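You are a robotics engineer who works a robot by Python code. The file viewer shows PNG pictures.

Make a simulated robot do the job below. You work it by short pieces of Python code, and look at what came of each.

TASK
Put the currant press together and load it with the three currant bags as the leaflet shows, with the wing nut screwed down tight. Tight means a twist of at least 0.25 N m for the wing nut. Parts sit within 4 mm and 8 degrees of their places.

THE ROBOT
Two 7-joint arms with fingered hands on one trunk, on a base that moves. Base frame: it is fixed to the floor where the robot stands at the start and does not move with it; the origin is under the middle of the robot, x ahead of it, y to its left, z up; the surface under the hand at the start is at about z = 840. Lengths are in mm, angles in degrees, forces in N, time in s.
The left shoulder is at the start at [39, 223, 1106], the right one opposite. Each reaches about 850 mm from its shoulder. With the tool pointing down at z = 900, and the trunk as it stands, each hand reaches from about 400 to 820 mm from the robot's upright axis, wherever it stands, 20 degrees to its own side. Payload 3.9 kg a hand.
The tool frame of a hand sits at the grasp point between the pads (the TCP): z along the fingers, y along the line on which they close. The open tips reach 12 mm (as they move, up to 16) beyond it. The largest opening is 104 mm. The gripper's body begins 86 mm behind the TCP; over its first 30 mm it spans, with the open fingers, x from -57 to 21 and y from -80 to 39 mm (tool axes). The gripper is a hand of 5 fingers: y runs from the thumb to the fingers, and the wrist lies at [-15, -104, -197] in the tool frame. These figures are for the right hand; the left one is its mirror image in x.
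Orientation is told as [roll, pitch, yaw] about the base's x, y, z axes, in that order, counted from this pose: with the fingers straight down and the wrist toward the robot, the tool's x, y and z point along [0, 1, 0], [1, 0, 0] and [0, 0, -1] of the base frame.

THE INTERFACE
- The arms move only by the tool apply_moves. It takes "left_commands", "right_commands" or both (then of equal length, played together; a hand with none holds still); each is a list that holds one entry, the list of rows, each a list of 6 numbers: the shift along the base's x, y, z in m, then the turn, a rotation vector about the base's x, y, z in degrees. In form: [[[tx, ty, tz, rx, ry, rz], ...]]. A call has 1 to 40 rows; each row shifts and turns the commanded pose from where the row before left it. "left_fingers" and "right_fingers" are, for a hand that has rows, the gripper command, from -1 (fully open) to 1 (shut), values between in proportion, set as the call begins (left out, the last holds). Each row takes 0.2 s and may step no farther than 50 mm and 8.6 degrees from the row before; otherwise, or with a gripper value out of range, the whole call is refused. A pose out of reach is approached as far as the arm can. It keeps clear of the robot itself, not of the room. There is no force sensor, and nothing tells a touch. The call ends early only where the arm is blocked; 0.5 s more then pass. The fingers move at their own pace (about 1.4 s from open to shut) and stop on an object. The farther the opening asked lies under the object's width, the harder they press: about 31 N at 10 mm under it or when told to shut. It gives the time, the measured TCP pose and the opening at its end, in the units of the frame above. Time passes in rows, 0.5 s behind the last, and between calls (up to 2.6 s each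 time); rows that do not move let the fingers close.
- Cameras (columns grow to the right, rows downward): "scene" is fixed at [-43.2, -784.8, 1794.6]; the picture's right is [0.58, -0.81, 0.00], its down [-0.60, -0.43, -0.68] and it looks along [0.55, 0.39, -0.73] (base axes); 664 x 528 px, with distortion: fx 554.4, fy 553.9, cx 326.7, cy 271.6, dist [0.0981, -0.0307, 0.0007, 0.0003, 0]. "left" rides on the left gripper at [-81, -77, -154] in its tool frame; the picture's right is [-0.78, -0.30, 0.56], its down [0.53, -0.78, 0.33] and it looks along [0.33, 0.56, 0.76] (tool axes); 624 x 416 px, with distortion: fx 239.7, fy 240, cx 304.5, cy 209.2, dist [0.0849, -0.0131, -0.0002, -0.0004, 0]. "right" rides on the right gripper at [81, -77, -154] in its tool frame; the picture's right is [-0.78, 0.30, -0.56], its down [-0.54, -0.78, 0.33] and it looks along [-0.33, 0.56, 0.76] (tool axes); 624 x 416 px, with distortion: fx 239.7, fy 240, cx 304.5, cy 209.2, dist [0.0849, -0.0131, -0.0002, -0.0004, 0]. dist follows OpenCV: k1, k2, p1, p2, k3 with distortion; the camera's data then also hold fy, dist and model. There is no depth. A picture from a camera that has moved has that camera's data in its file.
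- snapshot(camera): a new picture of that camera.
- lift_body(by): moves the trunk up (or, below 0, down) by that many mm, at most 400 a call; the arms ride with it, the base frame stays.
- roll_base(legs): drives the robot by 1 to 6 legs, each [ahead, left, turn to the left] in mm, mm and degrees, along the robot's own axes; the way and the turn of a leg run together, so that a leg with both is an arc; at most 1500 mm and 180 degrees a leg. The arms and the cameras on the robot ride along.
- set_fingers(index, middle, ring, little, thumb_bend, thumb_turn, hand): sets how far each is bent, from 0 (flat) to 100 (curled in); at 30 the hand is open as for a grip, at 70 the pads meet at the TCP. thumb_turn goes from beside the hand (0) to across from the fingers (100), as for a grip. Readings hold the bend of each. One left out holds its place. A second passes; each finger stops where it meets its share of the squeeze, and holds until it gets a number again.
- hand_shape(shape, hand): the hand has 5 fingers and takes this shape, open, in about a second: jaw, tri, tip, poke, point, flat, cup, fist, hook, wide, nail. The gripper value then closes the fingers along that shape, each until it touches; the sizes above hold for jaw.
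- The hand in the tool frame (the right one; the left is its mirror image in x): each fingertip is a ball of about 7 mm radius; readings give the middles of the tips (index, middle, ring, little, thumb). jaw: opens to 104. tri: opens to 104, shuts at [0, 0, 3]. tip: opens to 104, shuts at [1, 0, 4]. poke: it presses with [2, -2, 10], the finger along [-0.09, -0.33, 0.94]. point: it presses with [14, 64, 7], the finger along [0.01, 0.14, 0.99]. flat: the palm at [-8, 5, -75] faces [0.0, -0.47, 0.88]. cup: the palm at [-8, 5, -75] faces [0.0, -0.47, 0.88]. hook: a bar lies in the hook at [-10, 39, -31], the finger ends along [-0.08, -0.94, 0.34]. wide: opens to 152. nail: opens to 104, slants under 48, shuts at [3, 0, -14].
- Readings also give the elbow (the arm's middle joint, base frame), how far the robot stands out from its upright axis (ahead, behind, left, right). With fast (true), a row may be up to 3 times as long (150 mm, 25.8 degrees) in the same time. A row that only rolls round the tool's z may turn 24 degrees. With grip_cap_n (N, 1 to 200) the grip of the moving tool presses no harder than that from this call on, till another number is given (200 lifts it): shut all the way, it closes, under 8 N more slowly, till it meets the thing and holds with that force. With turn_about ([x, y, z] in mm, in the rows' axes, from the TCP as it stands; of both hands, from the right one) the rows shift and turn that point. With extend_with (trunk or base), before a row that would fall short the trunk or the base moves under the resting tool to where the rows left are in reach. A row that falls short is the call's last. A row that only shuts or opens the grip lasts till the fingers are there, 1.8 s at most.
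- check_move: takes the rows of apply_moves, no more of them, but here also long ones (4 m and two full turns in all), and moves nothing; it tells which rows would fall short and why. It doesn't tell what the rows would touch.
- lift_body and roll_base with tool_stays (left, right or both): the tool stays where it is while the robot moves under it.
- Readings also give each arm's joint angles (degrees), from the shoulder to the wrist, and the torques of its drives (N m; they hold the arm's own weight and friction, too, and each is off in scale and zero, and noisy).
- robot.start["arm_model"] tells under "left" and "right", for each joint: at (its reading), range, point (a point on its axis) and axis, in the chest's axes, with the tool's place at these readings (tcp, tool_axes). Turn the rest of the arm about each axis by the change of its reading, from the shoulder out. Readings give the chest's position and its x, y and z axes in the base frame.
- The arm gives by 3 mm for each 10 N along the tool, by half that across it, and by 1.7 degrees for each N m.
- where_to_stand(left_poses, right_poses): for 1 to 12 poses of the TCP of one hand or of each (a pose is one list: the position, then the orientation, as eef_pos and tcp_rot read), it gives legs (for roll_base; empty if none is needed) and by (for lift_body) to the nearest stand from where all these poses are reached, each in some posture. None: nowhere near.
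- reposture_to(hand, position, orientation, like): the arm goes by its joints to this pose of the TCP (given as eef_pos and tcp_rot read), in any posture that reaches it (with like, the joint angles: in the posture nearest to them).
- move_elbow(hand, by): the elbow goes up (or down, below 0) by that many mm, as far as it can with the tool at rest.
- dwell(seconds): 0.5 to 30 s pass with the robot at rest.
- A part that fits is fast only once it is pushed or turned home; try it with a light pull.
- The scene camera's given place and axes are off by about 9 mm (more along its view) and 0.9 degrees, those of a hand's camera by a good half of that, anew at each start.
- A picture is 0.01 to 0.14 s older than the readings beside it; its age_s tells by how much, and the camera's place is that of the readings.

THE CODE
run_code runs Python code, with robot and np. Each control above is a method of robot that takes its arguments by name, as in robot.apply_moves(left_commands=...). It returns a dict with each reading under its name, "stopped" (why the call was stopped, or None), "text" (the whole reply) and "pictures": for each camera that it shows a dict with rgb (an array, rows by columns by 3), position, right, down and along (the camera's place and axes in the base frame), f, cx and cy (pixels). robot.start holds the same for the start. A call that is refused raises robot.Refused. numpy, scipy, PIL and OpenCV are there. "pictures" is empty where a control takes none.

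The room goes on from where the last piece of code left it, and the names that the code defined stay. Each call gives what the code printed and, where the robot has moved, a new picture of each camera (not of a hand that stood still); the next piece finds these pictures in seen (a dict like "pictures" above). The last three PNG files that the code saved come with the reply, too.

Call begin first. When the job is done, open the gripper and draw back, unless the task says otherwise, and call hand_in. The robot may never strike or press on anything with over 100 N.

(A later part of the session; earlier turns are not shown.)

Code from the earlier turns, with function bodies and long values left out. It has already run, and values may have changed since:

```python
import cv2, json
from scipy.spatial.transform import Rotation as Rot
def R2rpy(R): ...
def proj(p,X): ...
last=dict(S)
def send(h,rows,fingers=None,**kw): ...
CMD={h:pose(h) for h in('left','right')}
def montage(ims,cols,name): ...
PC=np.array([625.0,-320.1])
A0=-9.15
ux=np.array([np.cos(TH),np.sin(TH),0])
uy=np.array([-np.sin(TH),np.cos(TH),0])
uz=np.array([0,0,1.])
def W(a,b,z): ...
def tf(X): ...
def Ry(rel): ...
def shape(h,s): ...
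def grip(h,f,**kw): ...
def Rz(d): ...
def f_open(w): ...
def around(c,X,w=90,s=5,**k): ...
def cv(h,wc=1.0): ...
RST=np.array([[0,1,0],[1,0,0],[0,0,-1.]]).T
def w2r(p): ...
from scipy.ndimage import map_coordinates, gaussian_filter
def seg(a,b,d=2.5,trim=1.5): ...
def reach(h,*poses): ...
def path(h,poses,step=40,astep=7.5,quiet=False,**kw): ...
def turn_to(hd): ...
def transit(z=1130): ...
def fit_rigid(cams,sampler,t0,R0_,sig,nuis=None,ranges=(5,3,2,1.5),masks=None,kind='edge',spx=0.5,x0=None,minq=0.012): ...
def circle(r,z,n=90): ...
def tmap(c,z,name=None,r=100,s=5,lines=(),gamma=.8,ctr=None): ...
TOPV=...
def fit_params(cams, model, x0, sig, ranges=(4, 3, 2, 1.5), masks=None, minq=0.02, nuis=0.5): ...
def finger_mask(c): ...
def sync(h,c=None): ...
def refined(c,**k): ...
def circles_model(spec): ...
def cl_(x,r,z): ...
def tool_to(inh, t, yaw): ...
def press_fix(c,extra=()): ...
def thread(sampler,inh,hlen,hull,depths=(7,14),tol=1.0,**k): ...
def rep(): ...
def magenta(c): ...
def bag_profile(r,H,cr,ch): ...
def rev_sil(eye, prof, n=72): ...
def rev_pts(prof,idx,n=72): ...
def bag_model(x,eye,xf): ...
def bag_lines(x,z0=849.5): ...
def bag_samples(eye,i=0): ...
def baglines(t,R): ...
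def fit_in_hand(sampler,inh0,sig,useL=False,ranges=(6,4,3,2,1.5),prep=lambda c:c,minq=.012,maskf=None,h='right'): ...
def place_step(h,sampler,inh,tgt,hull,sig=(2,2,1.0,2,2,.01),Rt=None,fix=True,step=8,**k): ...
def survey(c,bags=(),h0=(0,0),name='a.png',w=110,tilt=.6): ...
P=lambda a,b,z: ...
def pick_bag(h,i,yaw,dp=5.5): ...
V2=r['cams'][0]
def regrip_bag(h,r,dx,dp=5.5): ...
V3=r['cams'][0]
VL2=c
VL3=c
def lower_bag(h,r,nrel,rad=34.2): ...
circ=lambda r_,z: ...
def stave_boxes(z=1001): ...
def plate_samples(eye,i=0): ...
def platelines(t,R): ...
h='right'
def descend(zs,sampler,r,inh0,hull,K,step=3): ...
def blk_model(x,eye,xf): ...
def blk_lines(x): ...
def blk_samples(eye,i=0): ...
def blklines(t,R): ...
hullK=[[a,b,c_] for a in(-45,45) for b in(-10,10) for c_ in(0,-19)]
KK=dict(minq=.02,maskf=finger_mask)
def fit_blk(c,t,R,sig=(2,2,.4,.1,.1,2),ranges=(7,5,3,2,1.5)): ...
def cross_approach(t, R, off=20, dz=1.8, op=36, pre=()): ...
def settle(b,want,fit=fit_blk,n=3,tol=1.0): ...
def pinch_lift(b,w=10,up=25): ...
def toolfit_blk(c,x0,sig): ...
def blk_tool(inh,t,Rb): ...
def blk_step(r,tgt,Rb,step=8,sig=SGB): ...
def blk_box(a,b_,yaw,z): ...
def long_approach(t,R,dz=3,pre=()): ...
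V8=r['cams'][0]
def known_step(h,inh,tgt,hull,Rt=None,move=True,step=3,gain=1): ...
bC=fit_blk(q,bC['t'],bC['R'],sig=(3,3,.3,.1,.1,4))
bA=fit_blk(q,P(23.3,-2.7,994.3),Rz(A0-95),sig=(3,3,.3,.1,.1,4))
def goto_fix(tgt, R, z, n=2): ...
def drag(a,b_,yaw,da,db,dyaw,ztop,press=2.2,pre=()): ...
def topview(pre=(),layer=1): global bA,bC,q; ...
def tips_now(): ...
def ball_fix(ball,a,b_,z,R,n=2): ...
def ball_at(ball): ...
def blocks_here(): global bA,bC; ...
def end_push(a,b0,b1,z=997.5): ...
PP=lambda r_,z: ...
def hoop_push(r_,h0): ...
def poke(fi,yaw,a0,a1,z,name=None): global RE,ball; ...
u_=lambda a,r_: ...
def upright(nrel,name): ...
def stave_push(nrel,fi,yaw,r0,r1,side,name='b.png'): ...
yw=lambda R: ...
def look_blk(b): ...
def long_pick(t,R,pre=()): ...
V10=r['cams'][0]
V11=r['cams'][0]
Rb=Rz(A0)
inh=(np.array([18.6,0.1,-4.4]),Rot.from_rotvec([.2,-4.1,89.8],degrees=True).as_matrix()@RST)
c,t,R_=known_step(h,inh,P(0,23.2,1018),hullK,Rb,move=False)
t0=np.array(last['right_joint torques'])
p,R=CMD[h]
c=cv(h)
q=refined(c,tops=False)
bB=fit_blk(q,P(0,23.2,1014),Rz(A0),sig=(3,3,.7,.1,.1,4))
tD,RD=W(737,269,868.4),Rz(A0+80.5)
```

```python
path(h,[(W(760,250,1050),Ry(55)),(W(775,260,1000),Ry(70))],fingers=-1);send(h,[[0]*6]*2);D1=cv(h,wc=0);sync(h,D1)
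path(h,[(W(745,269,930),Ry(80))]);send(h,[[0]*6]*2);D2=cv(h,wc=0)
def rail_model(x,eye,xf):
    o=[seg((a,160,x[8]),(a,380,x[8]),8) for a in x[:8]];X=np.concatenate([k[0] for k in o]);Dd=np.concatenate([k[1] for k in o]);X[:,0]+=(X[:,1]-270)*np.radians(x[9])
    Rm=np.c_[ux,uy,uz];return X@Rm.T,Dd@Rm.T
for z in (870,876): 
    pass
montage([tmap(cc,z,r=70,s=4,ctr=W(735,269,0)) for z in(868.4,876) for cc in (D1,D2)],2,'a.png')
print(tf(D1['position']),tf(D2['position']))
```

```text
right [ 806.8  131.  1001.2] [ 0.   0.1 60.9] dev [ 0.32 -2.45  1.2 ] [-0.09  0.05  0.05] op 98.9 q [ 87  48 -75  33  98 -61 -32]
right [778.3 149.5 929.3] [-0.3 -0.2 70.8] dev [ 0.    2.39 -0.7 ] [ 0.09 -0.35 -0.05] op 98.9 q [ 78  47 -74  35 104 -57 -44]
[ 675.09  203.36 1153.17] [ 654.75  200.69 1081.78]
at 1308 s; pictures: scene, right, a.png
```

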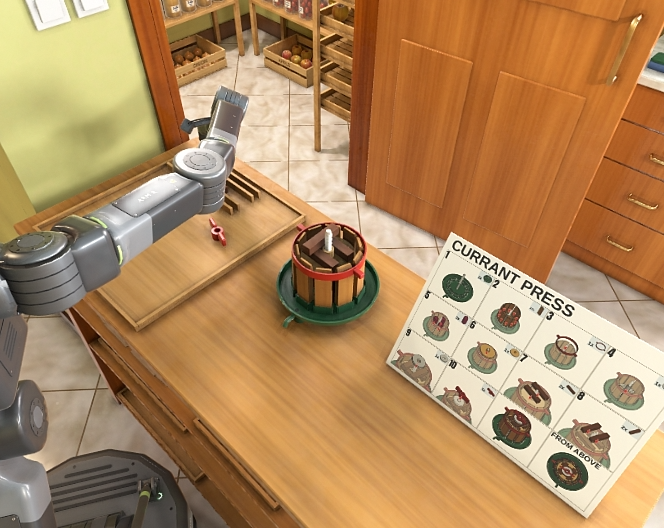

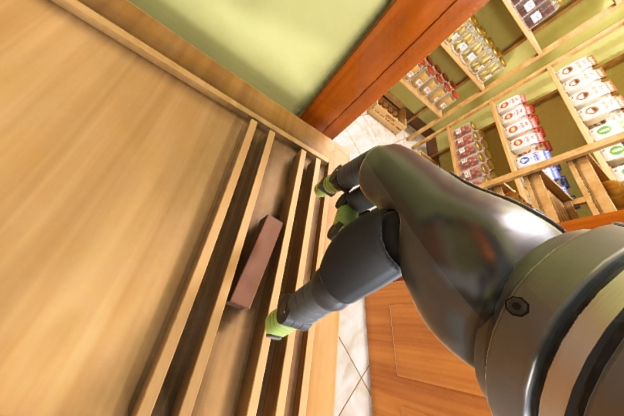

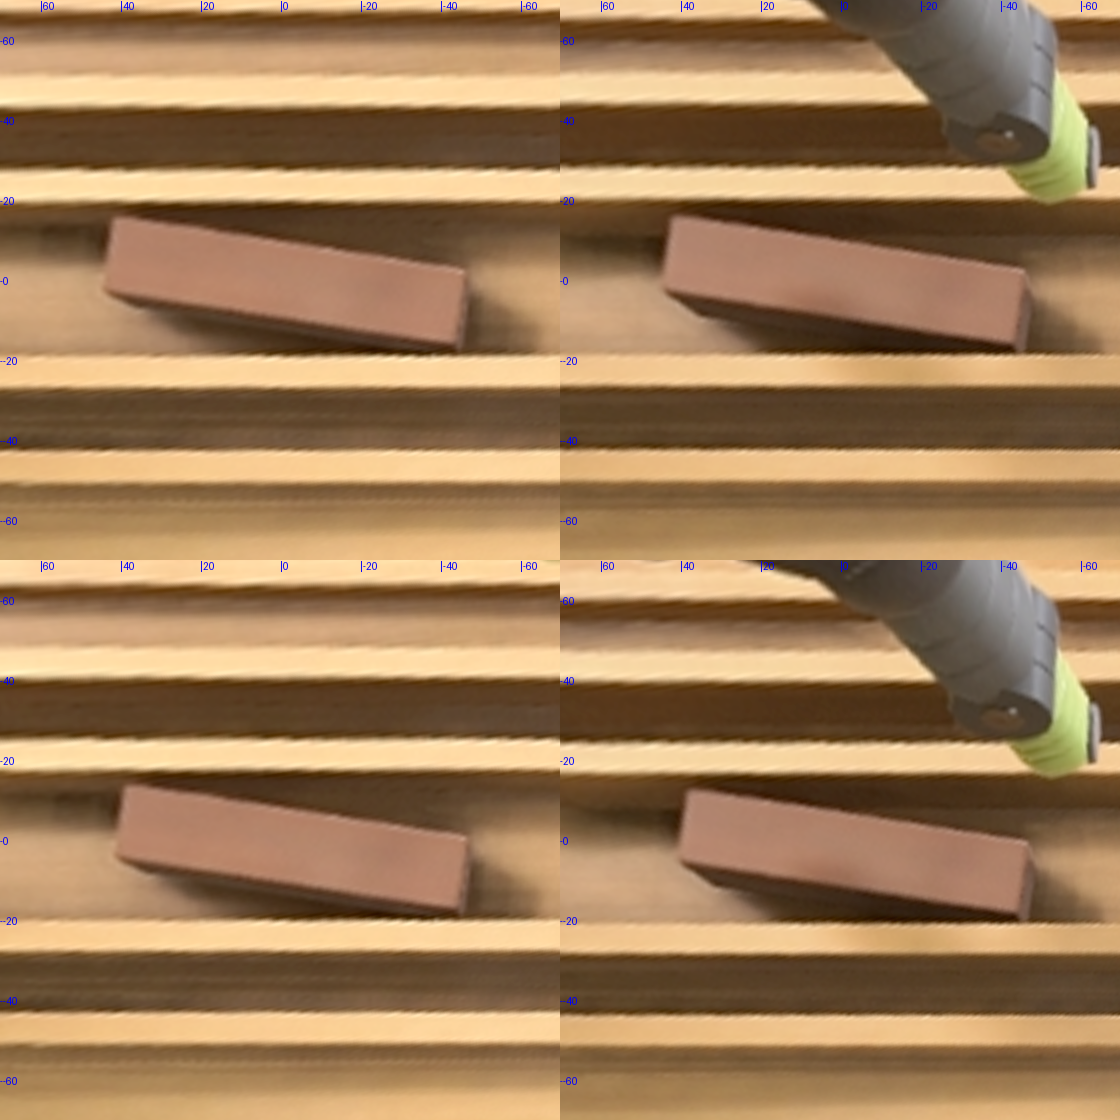

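```python
b=fit_blk(D2,W(735,268,868.4),Rz(A0+81.2));b=fit_blk(D1,b['t'],b['R'])
Rt=Ry(b['yaw']+3);path(h,[(np.r_[b['t'][:2],884]+Rt@[-.8,2,0],Rt)],step=12);send(h,[[0]*6]*2)
def look_D(b):
    c=cv(h,wc=0);P_,R_=c['tcp'];m=finger_mask(c)
    def sm(eye,i=0):
        X,Dd=blk_samples(eye);k=X[:,2]>-4;return X[k],Dd[k]
    n=fit_rigid([c],sm,np.r_[b['t'][:2],868.6],b['R'],(2,2,.2,.1,.1,1),masks=[m],minq=.02,ranges=(3,2,1.5));n['inh']=(R_.T@(n['t']-P_),R_.T@n['R']);n['c']=c
    print('  block',tf(n['t']),n['n'],round(n['inl'],2),'in tool',n['inh'][0],n['inh'][1][:,0]);return n
b=look_D(b);b=settle(b,(.8,-2,13),fit=lambda c,t,R,ranges:look_D({'t':t,'R':R}),n=2,tol=.7)
T_=tips_now();c=b['c'];print([tf(c['tcp'][0]+c['tcp'][1]@T_[i]) for i in(0,4)])
around(c,b['t'],w=110,s=4.2,name='a.png',lines=blklines(b['t'],b['R']))
```

```text
block [735.11 268.26 868.84] yaw 81.1 118 0.94
  block [734.97 267.99 869.03] yaw 81.4 110 0.89
right [768.8 151.  883.9] [ 0.   0.  75.3] dev [-0.72  1.56 -0.1 ] [-0.    0.    0.07] op 98.9 q [ 73  44 -70  30 107 -57 -53]
  block [735.01 268.27 868.64] 70 0.94 in tool [-1.34 -2.42 16.22] [-0.06  1.   -0.  ]
  block [734.82 267.29 868.57] 71 0.96 in tool [ 2.11 -1.86 12.54] [-0.06  1.    0.  ]
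  in tool [ 2.11 -1.86 12.54]
  block [735.67 268.01 868.6 ] 69 0.96 in tool [ 1.22 -1.5  13.12] [-0.06  1.    0.  ]
  in tool [ 1.22 -1.5  13.12]
[array([741.97, 327.39, 879.69]), array([730.89, 210.01, 879.35])]
at 1311 s; pictures: scene, right, a.png
```

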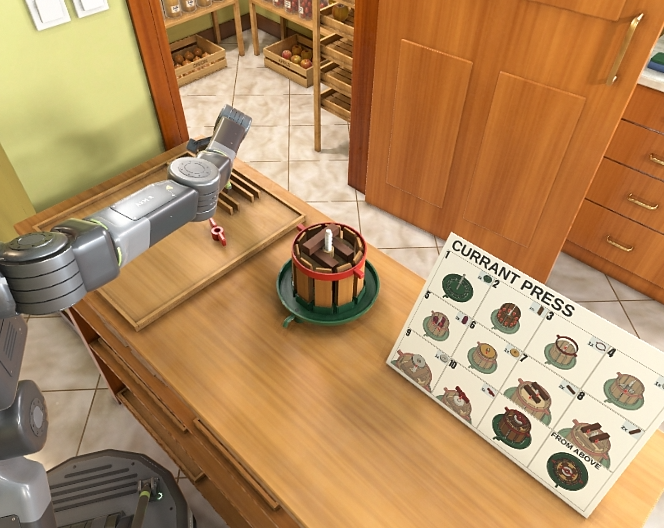

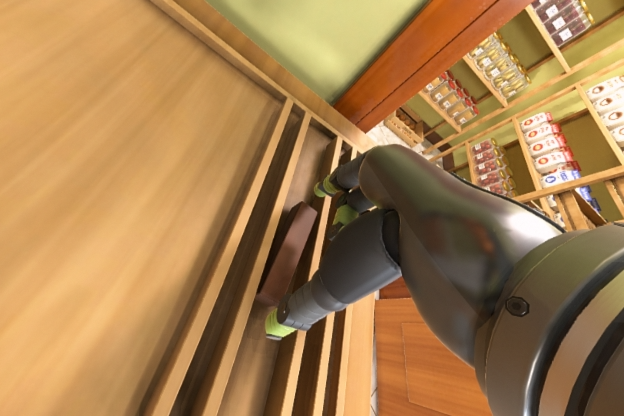

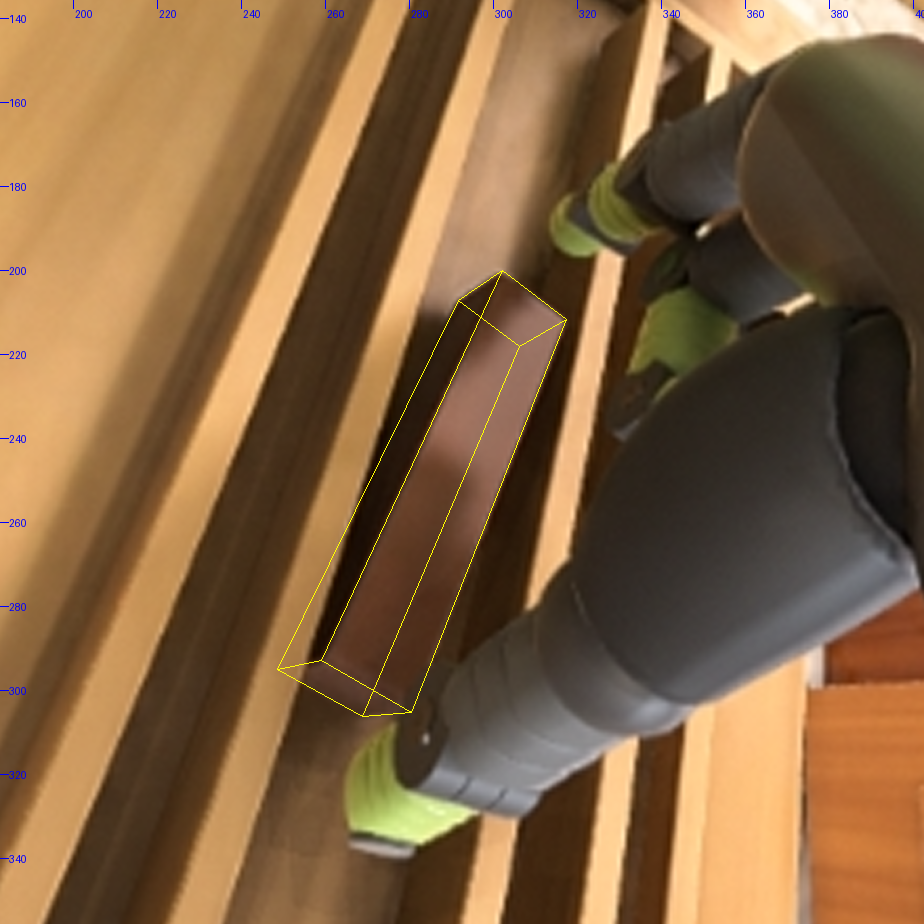

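```python
p,R=CMD[h];R=Rz(-1.5)@R;p=p-ux*1.0;path(h,[(p,R)],quiet=True);t0=np.array(last['right_joint torques'])
path(h,[(p-[0,0,9],R)],step=3);path(h,[(p-[0,0,16.8],R)],step=3);send(h,[[0]*6]);print(np.array(last['right_joint torques'])-t0)
b=look_D(b);b=settle(b,(.2,-1.8,-3.8),fit=lambda c,t,R,ranges:look_D({'t':t,'R':R}),n=2)
grip(h,f_open(80));send(h,[[0]*6]*2);p,R=CMD[h];path(h,[(p+[0,0,30],R)],step=4);print(tips_now()[[0,4]])
path(h,[(W(600,260,905),R)],step=20);send(h,[[0]*6])
r=fit_in_hand(blk_samples,(np.array([0,-.7,-3.5]),b['inh'][1]),(2,2,1,3,4,3),**KK);print('  tilt',r['R'][2,:2]*57.3,tips_now()[[0,4]])
around(r['cams'][0],r['t'],w=100,s=4.5,name='a.png',lines=blklines(r['t'],r['R']))
```

```text
right [771.4 149.  872.2] [ 0.1  0.1 73.7] dev [ 2.13 -0.11 -0.04] [-0.07  0.12 -0.03] op 98.9 q [ 72  44 -70  29 106 -55 -52]
right [768.7 149.8 864.6] [ 0.2  0.1 73.7] dev [-0.57  0.69  0.16] [-0.04  0.22 -0.03] op 98.9 q [ 71  43 -69  28 106 -55 -53]
[ 0.99  0.58 -0.94  0.12 -0.04 -0.01  0.  ]
  block [734.98 267.17 868.53] 65 0.89 in tool [-0.03 -2.54 -3.88] [-0.03  1.    0.  ]
right opening 87.2 bend [37.0, 97.0, 99.0, 100.0, 36.0, 98.0] tips [[1.7, 49.4, 4.0], [-8.5, -3.8, -53.5], [-24.8, -7.6, -62.1], [-35.6, -7.9, -65.9], [0.2, -51.3, 3.8]]
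right [770.2 149.5 894.9] [ 0.1  0.1 73.7] dev [0.93 0.39 0.46] [-0.07  0.12 -0.03] op 86.0 q [ 74  45 -70  33 104 -57 -49]
[[ -0.6  48.9   3.9]
 [  0.2 -51.3   3.8]]
right [632.1 161.  906.6] [-0.1  0.1 73.6] dev [-1.61 -0.28  1.6 ] [-0.12 -0.07 -0.13] op 86.1 q [ 72  65 -80  85  86 -45  -7]
  inh [-0.27 -0.86 -2.4 ] [-0.64  0.94  0.59] 100 0.82 op 86.1
  tilt [0.57 0.98] [[  1.6  48.9   3.8]
 [  0.2 -51.3   3.8]]
at 1321 s; pictures: scene, right, a.png
```

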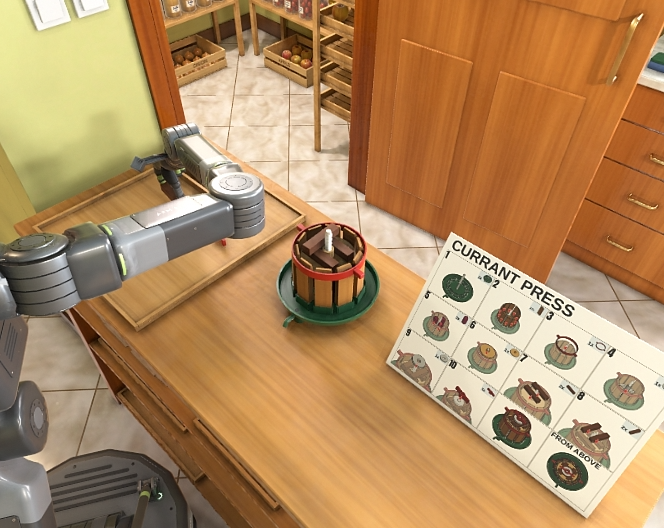

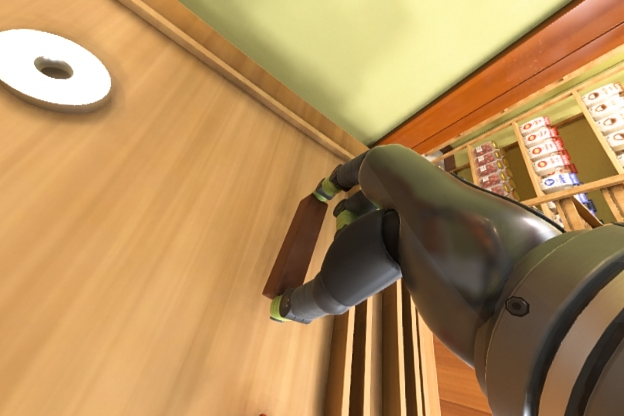

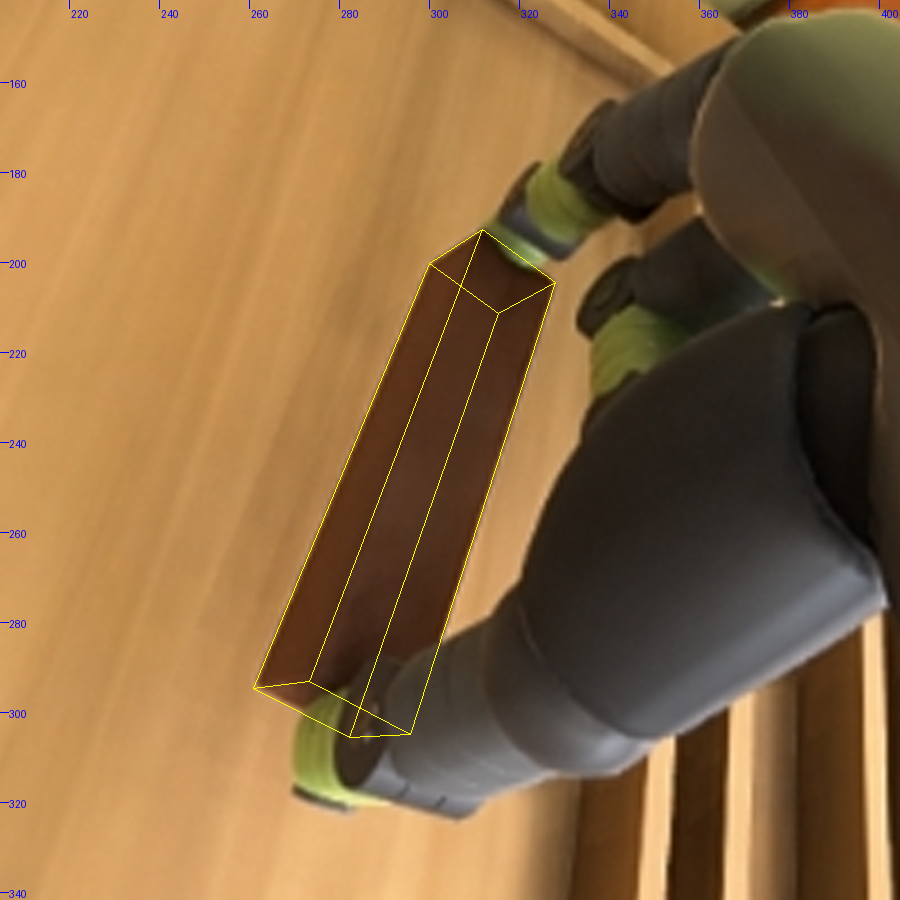

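```python
V12=r['cams'][0];inh=(np.array([-.2,-.8,-2.8]),r['inh'][1])
p,R=CMD[h];path(h,[(p+[0,0,60],R),(np.r_[p[:2],1060],Ry(60)),transit(1110)],step=25,quiet=True)
turn_to(10.6)
Rb=Rz(A0);pt,Rt=blk_tool(inh,P(0,-23.2,1085),Rb);print(R2rpy(Rt))
ps=[(pt+[0,0,20],Rt),(pt,Rt)];print(reach(h,*ps,(pt-[0,0,72],Rt)))
path(h,ps,step=25);send(h,[[0]*6]*2)
r=fit_in_hand(blk_samples,inh,(1.5,1,.5,2,3,3),**KK);sync(h,r['cams'][0]);inh=r['inh'];around(r['cams'][0],r['t'],w=100,s=4,name='b.png',lines=blklines(r['t'],r['R']))
known_step(h,inh,P(0,-23.2,1050),hullK,Rb,step=8)
known_step(h,inh,P(0,-23.2,1027),hullK,Rb,step=6,gain=.7)
known_step(h,inh,P(0,-23.2,1019),hullK,Rb,gain=.7)
c,t,R_=known_step(h,inh,P(0,-23.2,1019),hullK,Rb,move=False)
around(c,t,w=110,s=4,name='a.png',lines=blklines(t,R_),gamma=.8);print(tips_now()[[0,4]])
```

```text
base [0.2, -0.7, 10.5] toward table 0.3 chest z 1198.9
[-0.94  0.65 -8.57]
True
right [ 621.2 -343.5 1079.3] [-1.2  0.7 -8.7] dev [-0.89 -0.53 -2.89] [-0.25  0.09 -0.13] op 85.8 q [ 90  66 -75  87  65 -76  40]
  inh [-0.25 -0.2  -2.86] [ 0.81 -0.8   1.69] 104 0.92 op 85.8
  press [-0.51  0.44 -0.57  0.04 -0.02  0.  ] [43, 42] 1.0 hoop off [-0.93 -2.7  -1.01]
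 err [-0.22 -0.9  32.38] rot [ 1.81 -1.78  1.22] tq [8.7, -0.01, 9.9, 0.63, -0.38, 0.75, -0.02]
right [ 620.7 -342.8 1048.9] [ 0.8 -0.7 -7.3] dev [-0.89 -0.65  0.89] [-0.04  0.13  0.14] op 87.4 q [ 86  68 -74  89  65 -71  40]
  press [-0.26  0.04 -0.27  0.06 -0.01 -0.  ] [45, 47] 0.99 hoop off [-0.47 -3.17 -0.84]
 err [-0.49  0.56 24.66] rot [-0.03 -0.11 -0.19] tq [8.6, 0.38, 9.77, 0.39, -0.38, 0.77, 0.12]
right [ 622.1 -342.8 1025. ] [ 0.9 -0.7 -7.4] dev [ 0.22 -0.21  1.64] [0.1  0.23 0.24] op 87.3 q [ 84  68 -75  89  63 -68  42]
  press [-0.5   0.35 -0.03  0.06 -0.01 -0.  ] [52, 43] 1.0 hoop off [-0.34 -3.36 -0.74]
 err [ 1.  -0.2  8.4] rot [-0.1  -0.12 -0.1 ] tq [8.44, 0.91, 10.29, 0.79, -0.43, 0.92, 0.06]
right [ 622.9 -342.2 1014.9] [ 1.2 -1.  -7.8] dev [ 1.69  0.15 -0.06] [ 0.45  0.01 -0.06] op 87.3 q [ 82  68 -75  90  62 -66  43]
  press [ 0.9   0.23  0.02  0.06 -0.01 -0.  ] [53, 45] 0.99 hoop off [-0.3  -3.35 -0.54]
 err [ 0.16  0.57 -0.65] rot [-0.36  0.21  0.34] tq [8.22, 1.36, 10.38, 1.44, -0.51, 0.86, 0.07]
[[ -0.4  49.1   3.9]
 [ -1.  -48.9   3.8]]
at 1334 s; pictures: scene, right, left, b.png, a.png
```

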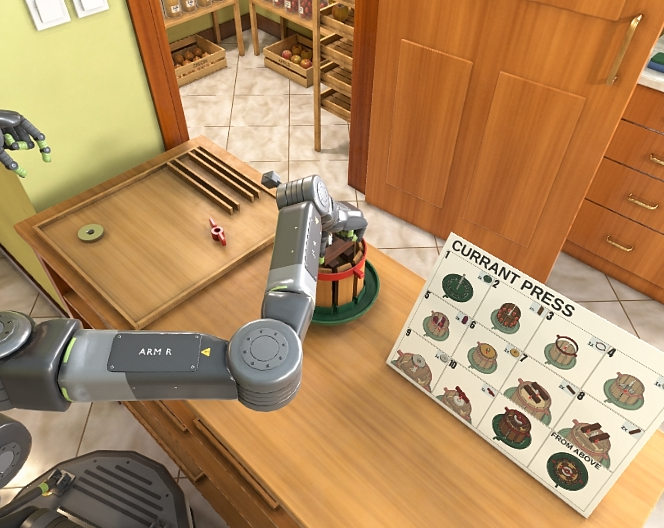

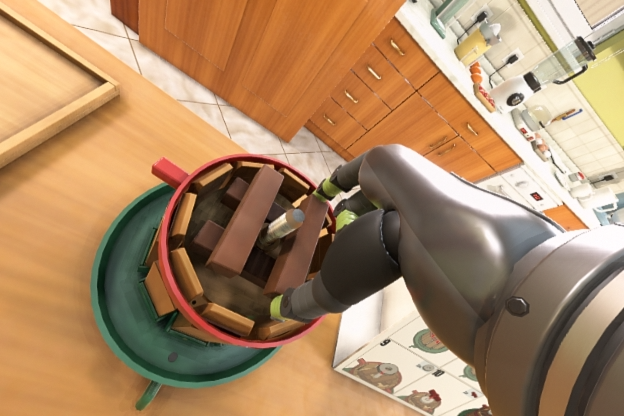

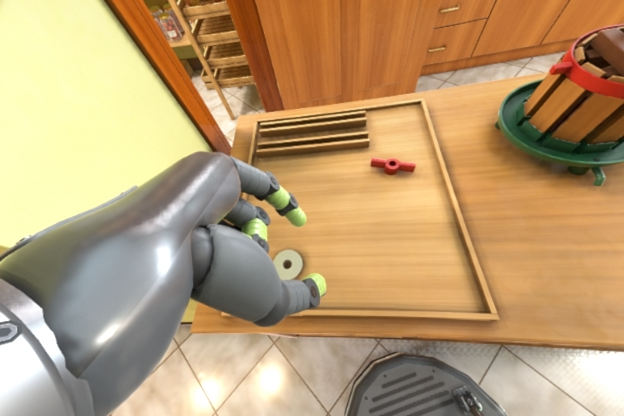

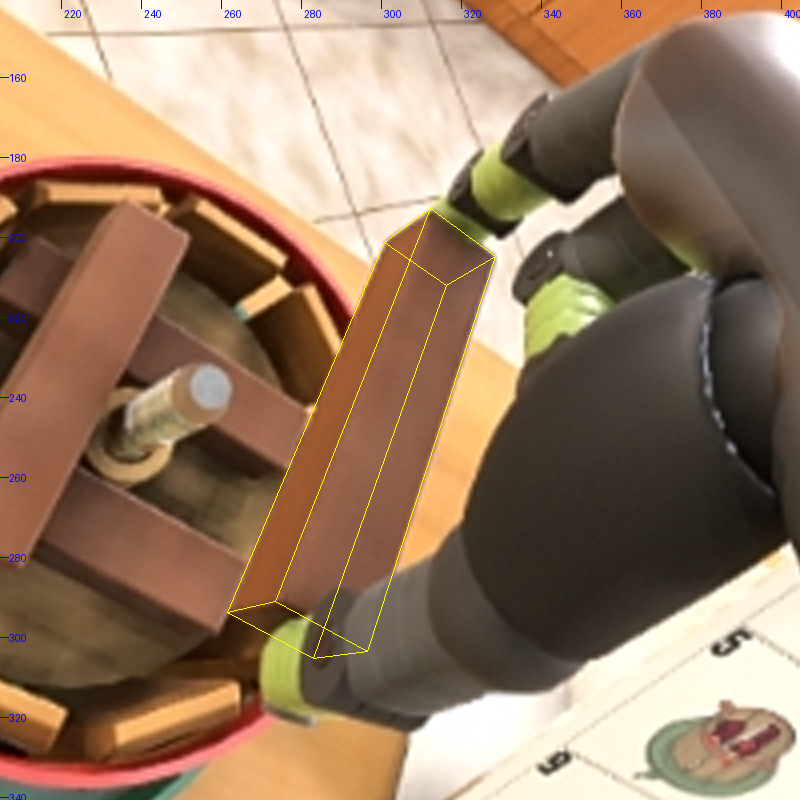

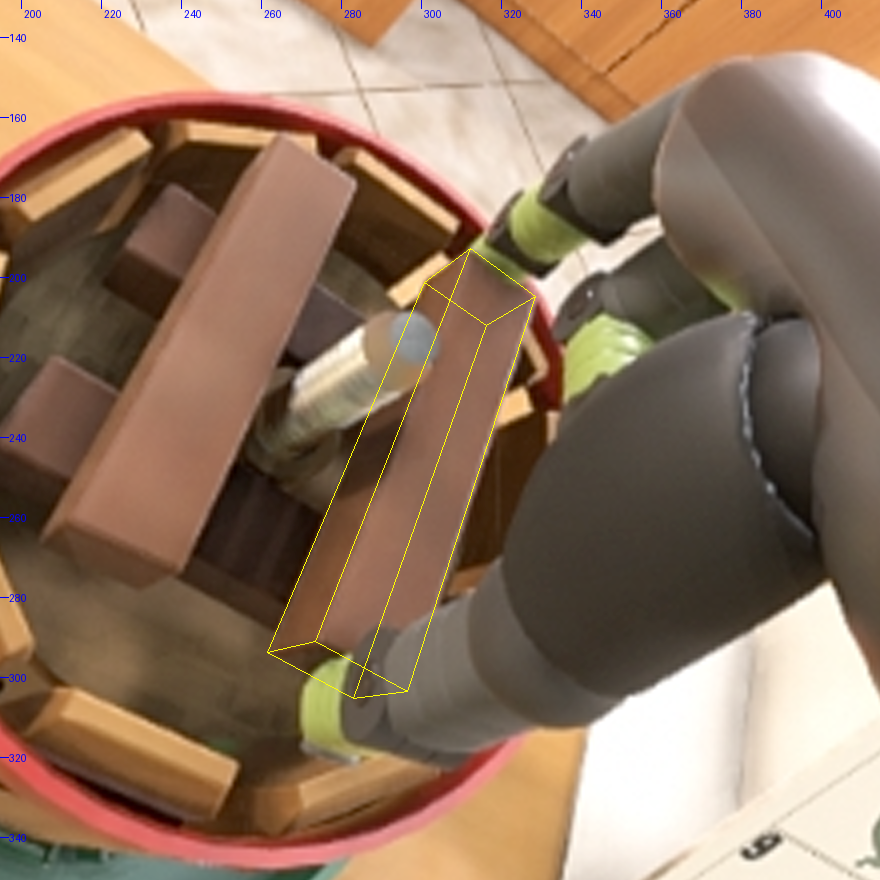

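```python
t0=np.array(last['right_joint torques']);p,R=CMD[h];path(h,[(p-[0,0,4.2],R)],step=1.5);print(np.array(last['right_joint torques'])-t0)
grip(h,f_open(95));send(h,[[0]*6]*2)
p,R=CMD[h];path(h,[(p+[0,0,20],R)],step=6,quiet=True);path(h,[(p+[0,0,80],R)],step=20,quiet=True)
bD=dict(t=P(0,-23.2,1014.3),R=Rz(A0))
def topview2(pre=(),fingers=None):
    global q,bB,bD,bA,bC
    path('right',list(pre)+[TOPV],quiet=True,fingers=fingers);c=cv('right');q,hh,_=survey(c,[],(0,-2),name='b.png')
    bB=fit_blk(q,bB['t'],bB['R'],sig=(3,3,.3,.1,.1,4));print('B',tf(bB['t']-np.r_[PC[:2],0]))
    bD=fit_blk(q,bD['t'],bD['R'],sig=(3,3,.3,.1,.1,4));print('D',tf(bD['t']-np.r_[PC[:2],0]))
    montage([tmap(q,1014.3,r=75,s=4,lines=[blk_box(0,23.4,0,1014.3),blk_box(0,-23.4,0,1014.3)]),tmap(q,994.7,r=75,s=4,lines=[blk_box(23.4,0,90,994.7),blk_box(-23.4,0,90,994.7)])],2,'a.png')
topview2(fingers=f_open(40))
```

```text
right [ 622.2 -343.  1011.5] [ 1.2 -1.  -7.8] dev [ 0.99 -0.65  0.74] [ 0.45  0.01 -0.06] op 87.3 q [ 82  68 -75  90  62 -66  43]
[ 0.17  0.65  0.16 -0.48  0.04  0.06 -0.01]
right opening 90.4 bend [34.0, 100.0, 100.0, 100.0, 36.0, 98.0] tips [[0.0, 53.4, 3.3], [-9.1, -2.8, -59.0], [-25.6, -5.2, -65.9], [-36.5, -5.6, -70.4], [-0.1, -53.4, 3.0]]
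  press [-0.05 -0.53 -0.32 -0.03 -0.07  0.  ] [4, 4] 1.0
hoop [ -0.44  -2.5  989.14] tilt [-1.43 -0.37] yaw -93.7 202 0.71
  block [ 669.54 -193.83 1014.51] yaw 2.1 47 0.91
B [   1.59   22.81 1014.51]
  block [ 668.4  -240.69 1014.42] yaw 0.1 47 0.96
D [   0.45  -24.05 1014.42]
at 1344 s; pictures: scene, right, b.png, a.png
```

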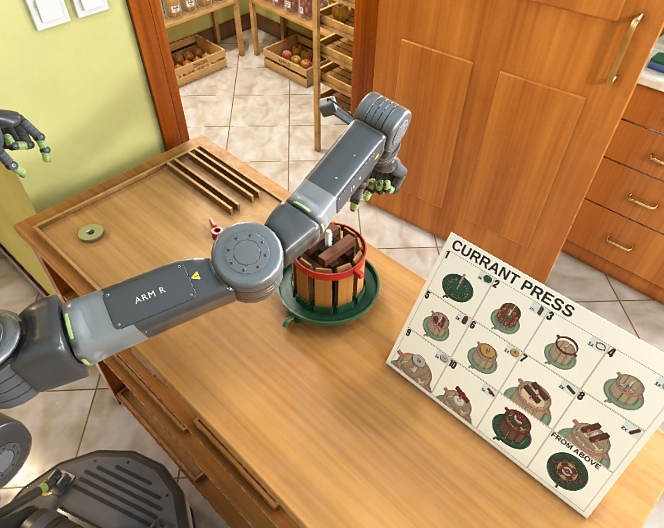

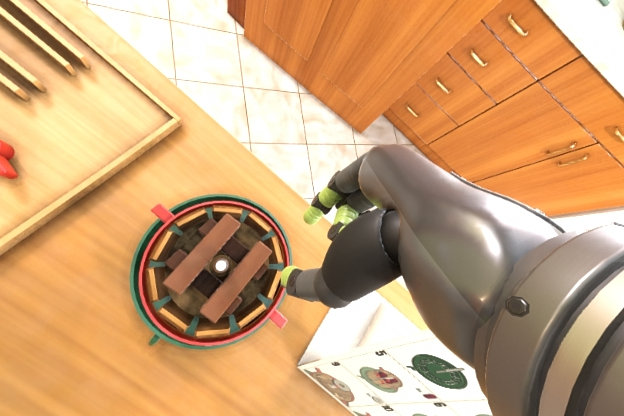

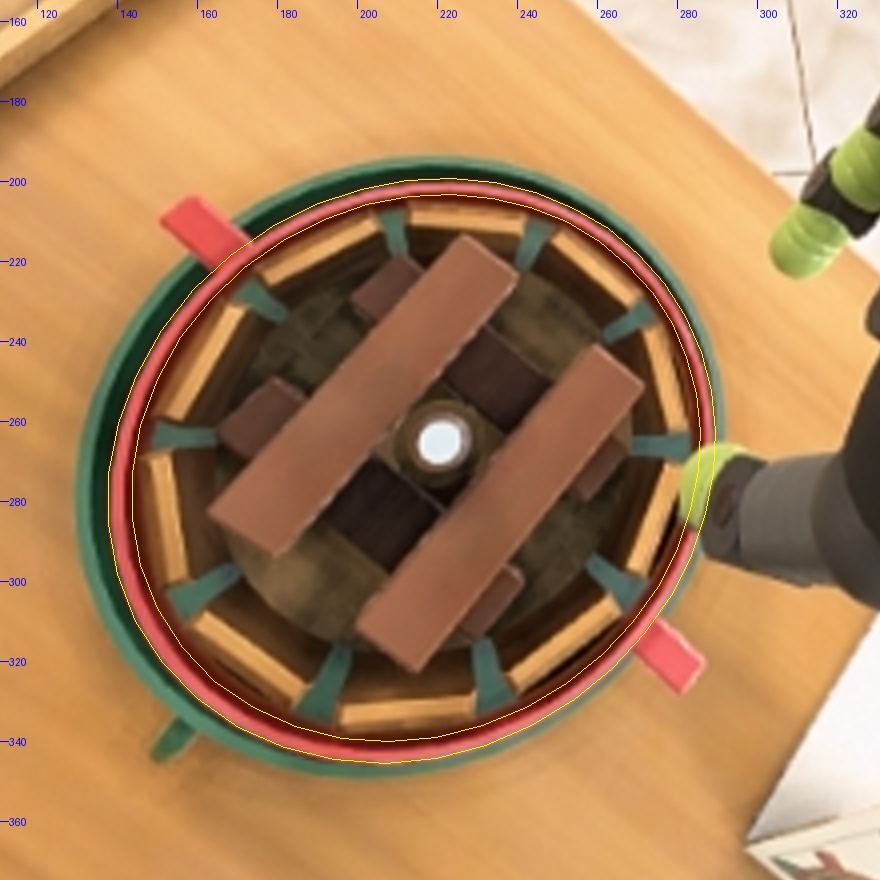

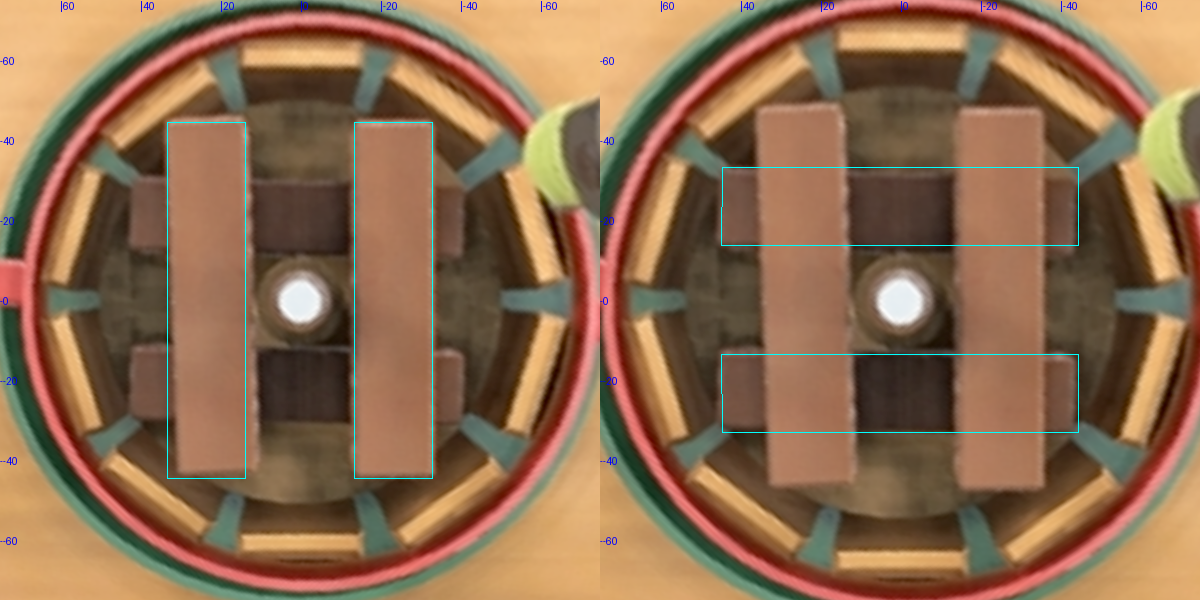

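```python
import inspect
WX=W(401,329,853);NX=W(619,104,860)
names=['V1','V2','V3','V4','V5','V6','V7','V8','V9','V10','V11','V12','VL1','VL2','VL3']
ims=[];ims2=[]
for n in names:
    c=globals()[n]
    for X,L in((WX,ims),(NX,ims2)):
        u=proj(c,X)[0];d_=np.linalg.norm(c['position']-X);front=(X-c['position'])@c['along']
        if front>0 and 10<u[0]<614 and 10<u[1]<406:
            w=int(max(20,60*240/d_));im=around(c,X,w=w,s=150/w,grid=0,gamma=.8);im=cv2.resize(im,(300,300));cv2.putText(im,'%s %d'%(n,d_),(5,15),0,.5,(0,0,255),1);L.append(im)
montage(ims,4,'a.png');montage(ims2,4,'b.png')
```

```text
at 1344 s; pictures: a.png, b.png
```

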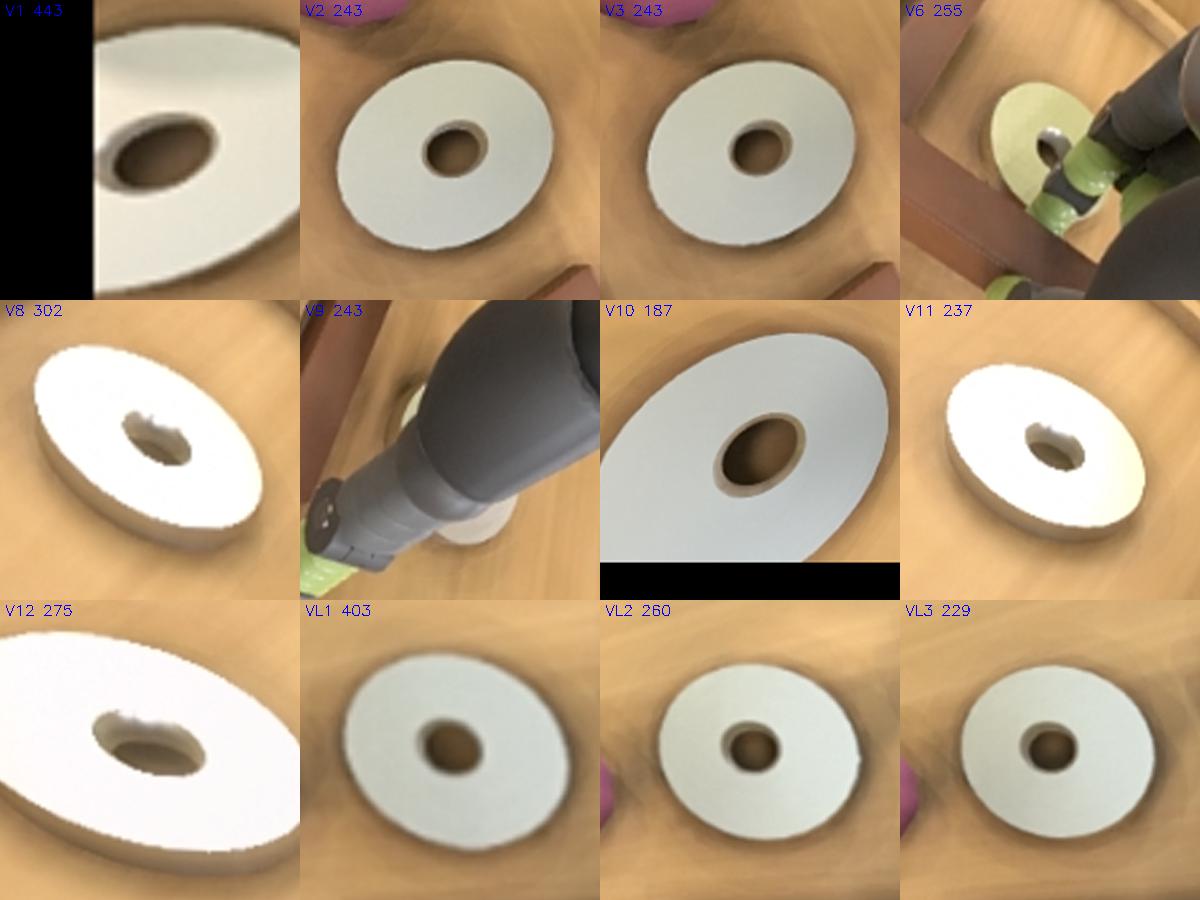

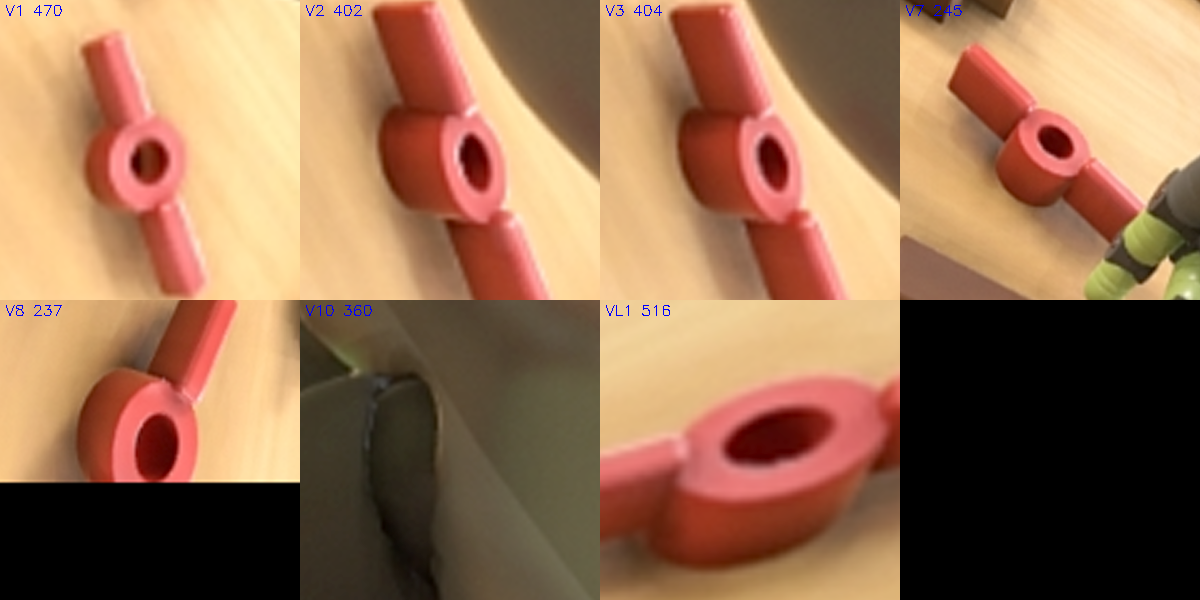

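```python
cams=[V2,V3,V8,V11,VL2,VL3,V10,V12]
x=fit_params(cams,circles_model([(2,3,60)]),[WX[0],WX[1],29,856],[5,5,3,4],ranges=(8,5,3,2,1.5),minq=.05,nuis=.7)
wx=x.copy()
ims=[]
for c in cams:
    X=np.r_[x[:2],853];d_=np.linalg.norm(c['position']-X);w=int(max(20,55*240/d_))
    ims.append(cv2.resize(around(c,X,w=w,s=200/w,grid=0,gamma=1,lines=[cl_(x,x[2],x[3]),(cl_(x,x[2],849.5),'red'),(cl_(x,8,x[3]),'cyan')]),(400,400)))
montage(ims,4,'a.png')
import os;print(sorted(os.listdir('.')))
```

```text
fit [448.97 260.11  29.26 857.52] sd [0.25 0.31 0.08 0.58] 451 1.0
['.link', '.mark', '.new', '.shown', 'a.png', 'b.png', 'c.png', 'g33.png', 'g37.png', 'g41.png', 'l.png', 'left.png', 'now.json', 'pics', 'printed.txt', 'r.png', 'right.png']
at 1344 s; pictures: a.png
```

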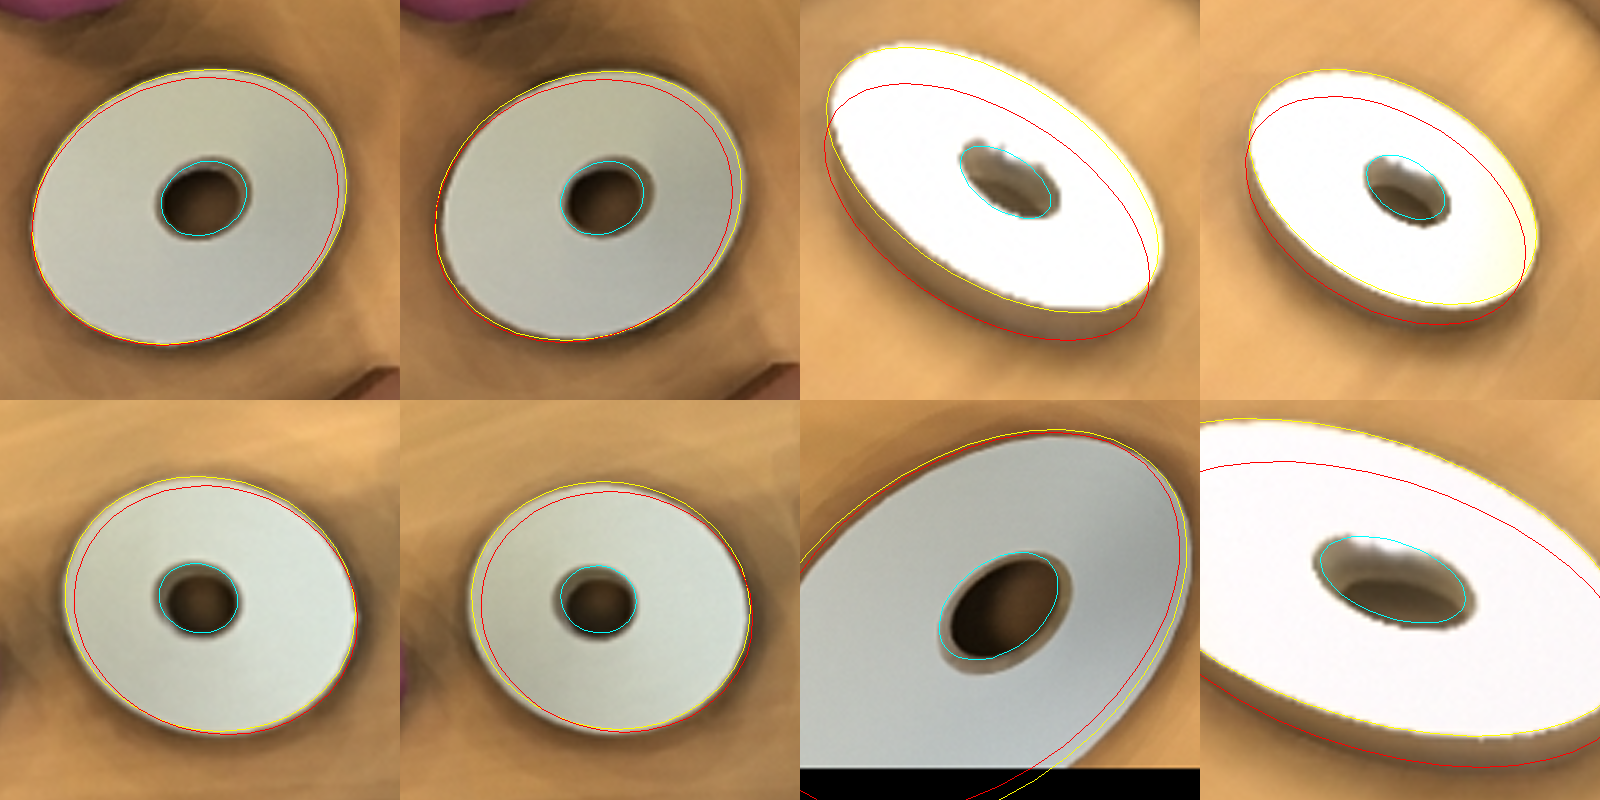

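```python
path(h,[transit()]);shape(h,'tri');turn_to(50)
for w in (72,62,58,50):
    grip(h,f_open(w))
grip(h,f_open(72))
WC=np.r_[wx[:2],857.5]
RW=Ry(34)
print(reach(h,(WC+[0,0,90],RW),(WC+[0,0,0],RW)))
path(h,[(WC+[0,0,230],RW),(WC+[0,0,70],RW)])
```

```text
right [ 558.8 -222.2 1130.9] [  0.1   0.  -14.5] dev [ 0.59 -1.39  0.9 ] [ 0.1  -0.02 -0.1 ] op 40.4 q [ 95  58 -72 105  62 -96  65]
base [-3.6, 3.6, 50.2] toward table -4.1 chest z 1202.9
right opening 72.6 bend [42.0, 43.0, 95.0, 96.0, 42.0, 99.0] tips [[8.4, 42.5, 3.9], [-8.9, 41.7, 3.8], [-25.2, -7.0, -55.2], [-36.7, -7.9, -62.1], [-0.7, -44.5, 3.5]]
right opening 62.9 bend [46.0, 46.0, 95.0, 96.0, 46.0, 99.0] tips [[9.3, 37.7, 4.7], [-8.5, 38.4, 3.9], [-25.0, -7.0, -56.0], [-36.7, -7.9, -62.1], [0.5, -37.8, 2.9]]
right opening 54.0 bend [49.0, 49.0, 96.0, 97.0, 48.0, 100.0] tips [[8.9, 33.5, 4.0], [-9.0, 35.6, 3.7], [-25.0, -7.0, -56.0], [-35.4, -8.2, -63.3], [-0.3, -33.2, 3.0]]
right opening 49.1 bend [51.0, 51.0, 95.0, 96.0, 51.0, 100.0] tips [[9.0, 31.3, 3.7], [-9.5, 32.3, 4.2], [-25.7, -7.1, -54.0], [-36.5, -8.9, -61.1], [-0.3, -33.2, 3.0]]
right opening 70.6 bend [42.0, 42.0, 95.0, 96.0, 44.0, 99.0] tips [[8.6, 42.8, 3.9], [-8.3, 42.3, 3.6], [-24.6, -6.7, -55.5], [-36.5, -8.9, -61.1], [0.8, -43.4, 2.5]]
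True
right [448.3 262.6 925.7] [ 0.  -0.1 24.5] dev [-0.67  2.49 -1.8 ] [ 0.04 -0.09 -0.35] op 70.8 q [ 81  41 -89 112  43 -92  97]
at 1357 s; pictures: scene, right, left
```

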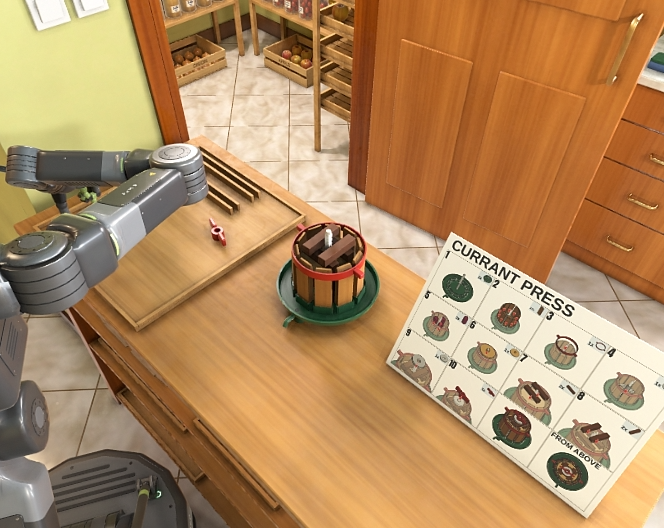

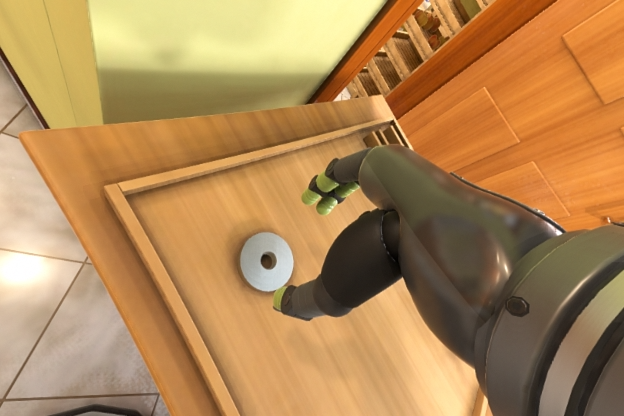

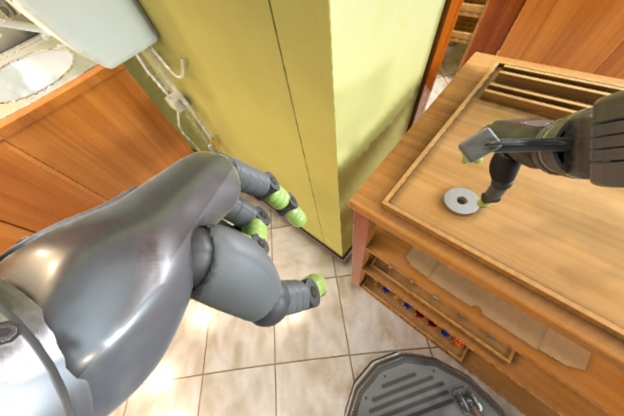

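```python
def lime_mask(c):
    im=gaussian_filter(c['rgb'].astype(float),(.7,.7,0));r,g,b=im[...,0],im[...,1],im[...,2]
    bad=((g>r+4)&(r>b+25))|((im.max(2)-im.min(2)<0.25*im.max(2))&(im.max(2)<105));m=np.where(cv2.dilate(bad.astype(np.uint8),np.ones((5,5),np.uint8))>0,0,255).astype(np.uint8)
    poly=[(335,180),(380,135),(450,160),(570,215),(624,210),(624,416),(480,416),(465,365),(400,290),(335,298),(322,270),(330,228)] if c['h']=='right' else [(275,190),(215,140),(150,170),(50,220),(0,240),(0,416),(150,416),(195,315),(270,320),(280,260)]
    cv2.fillPoly(m,[np.array(poly)],0);return m
def wash_samples(eye,i=0):
    a=circle(29.26,0,90);b=circle(8.8,0,30);return np.r_[a[0],b[0]],np.r_[a[1],b[1]]
def wlines(t,R): return [t+cl_([0,0],29.26,0)@R.T,(t+cl_([0,0],8.8,0)@R.T,'cyan'),(t+cl_([0,0],29.26,-8)@R.T,'red')]
def fit_wash(t0,sig=(4,4,.7,.1,.1,.01),name='a.png'):
    send(h,[[0]*6]);c=cv(h,wc=0);r=fit_rigid([c],wash_samples,np.array(t0,float),np.eye(3),sig,masks=[lime_mask(c)],ranges=(8,5,3,2,1.5),minq=.04)
    print('washer',r['t'],r['n'],r['inl'],'in tool',c['tcp'][1].T@(r['t']-c['tcp'][0]));around(c,r['t'],w=70,s=5,name=name,lines=wlines(r['t'],r['R']));r['c']=c;return r
r=fit_wash(WC);sync(h,r['c'])
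RW2=RW@Rot.from_euler('x',-0.8,degrees=True).as_matrix()
print(RW2@[0,-36,3],RW2@[0,36,4])
path(h,[(np.r_[r['t'][:2],874],RW2)],step=15);r=fit_wash(r['t']);print(last['right_joint torques'])
```

```text
washer [449.44 259.15 856.53] 114 1.0 in tool [-3.71 -0.03 70.  ]
[-32.63 -15.11  -3.5 ] [32.71 15.15 -3.5 ]
right [449.8 257.2 876.2] [ 0.1 -0.9 24.9] dev [ 0.36 -1.95  2.2 ] [ 0.13 -0.05  0.05] op 70.8 q [ 76  41 -93 111  36 -87 100]
washer [449.43 259.23 857.37] 111 0.9819819819819819 in tool [ 1.05  1.   19.59]
[9.8, 0.53, 9.0, 2.22, -0.68, -0.14, 0.12]
at 1358 s; pictures: scene, right, a.png
```

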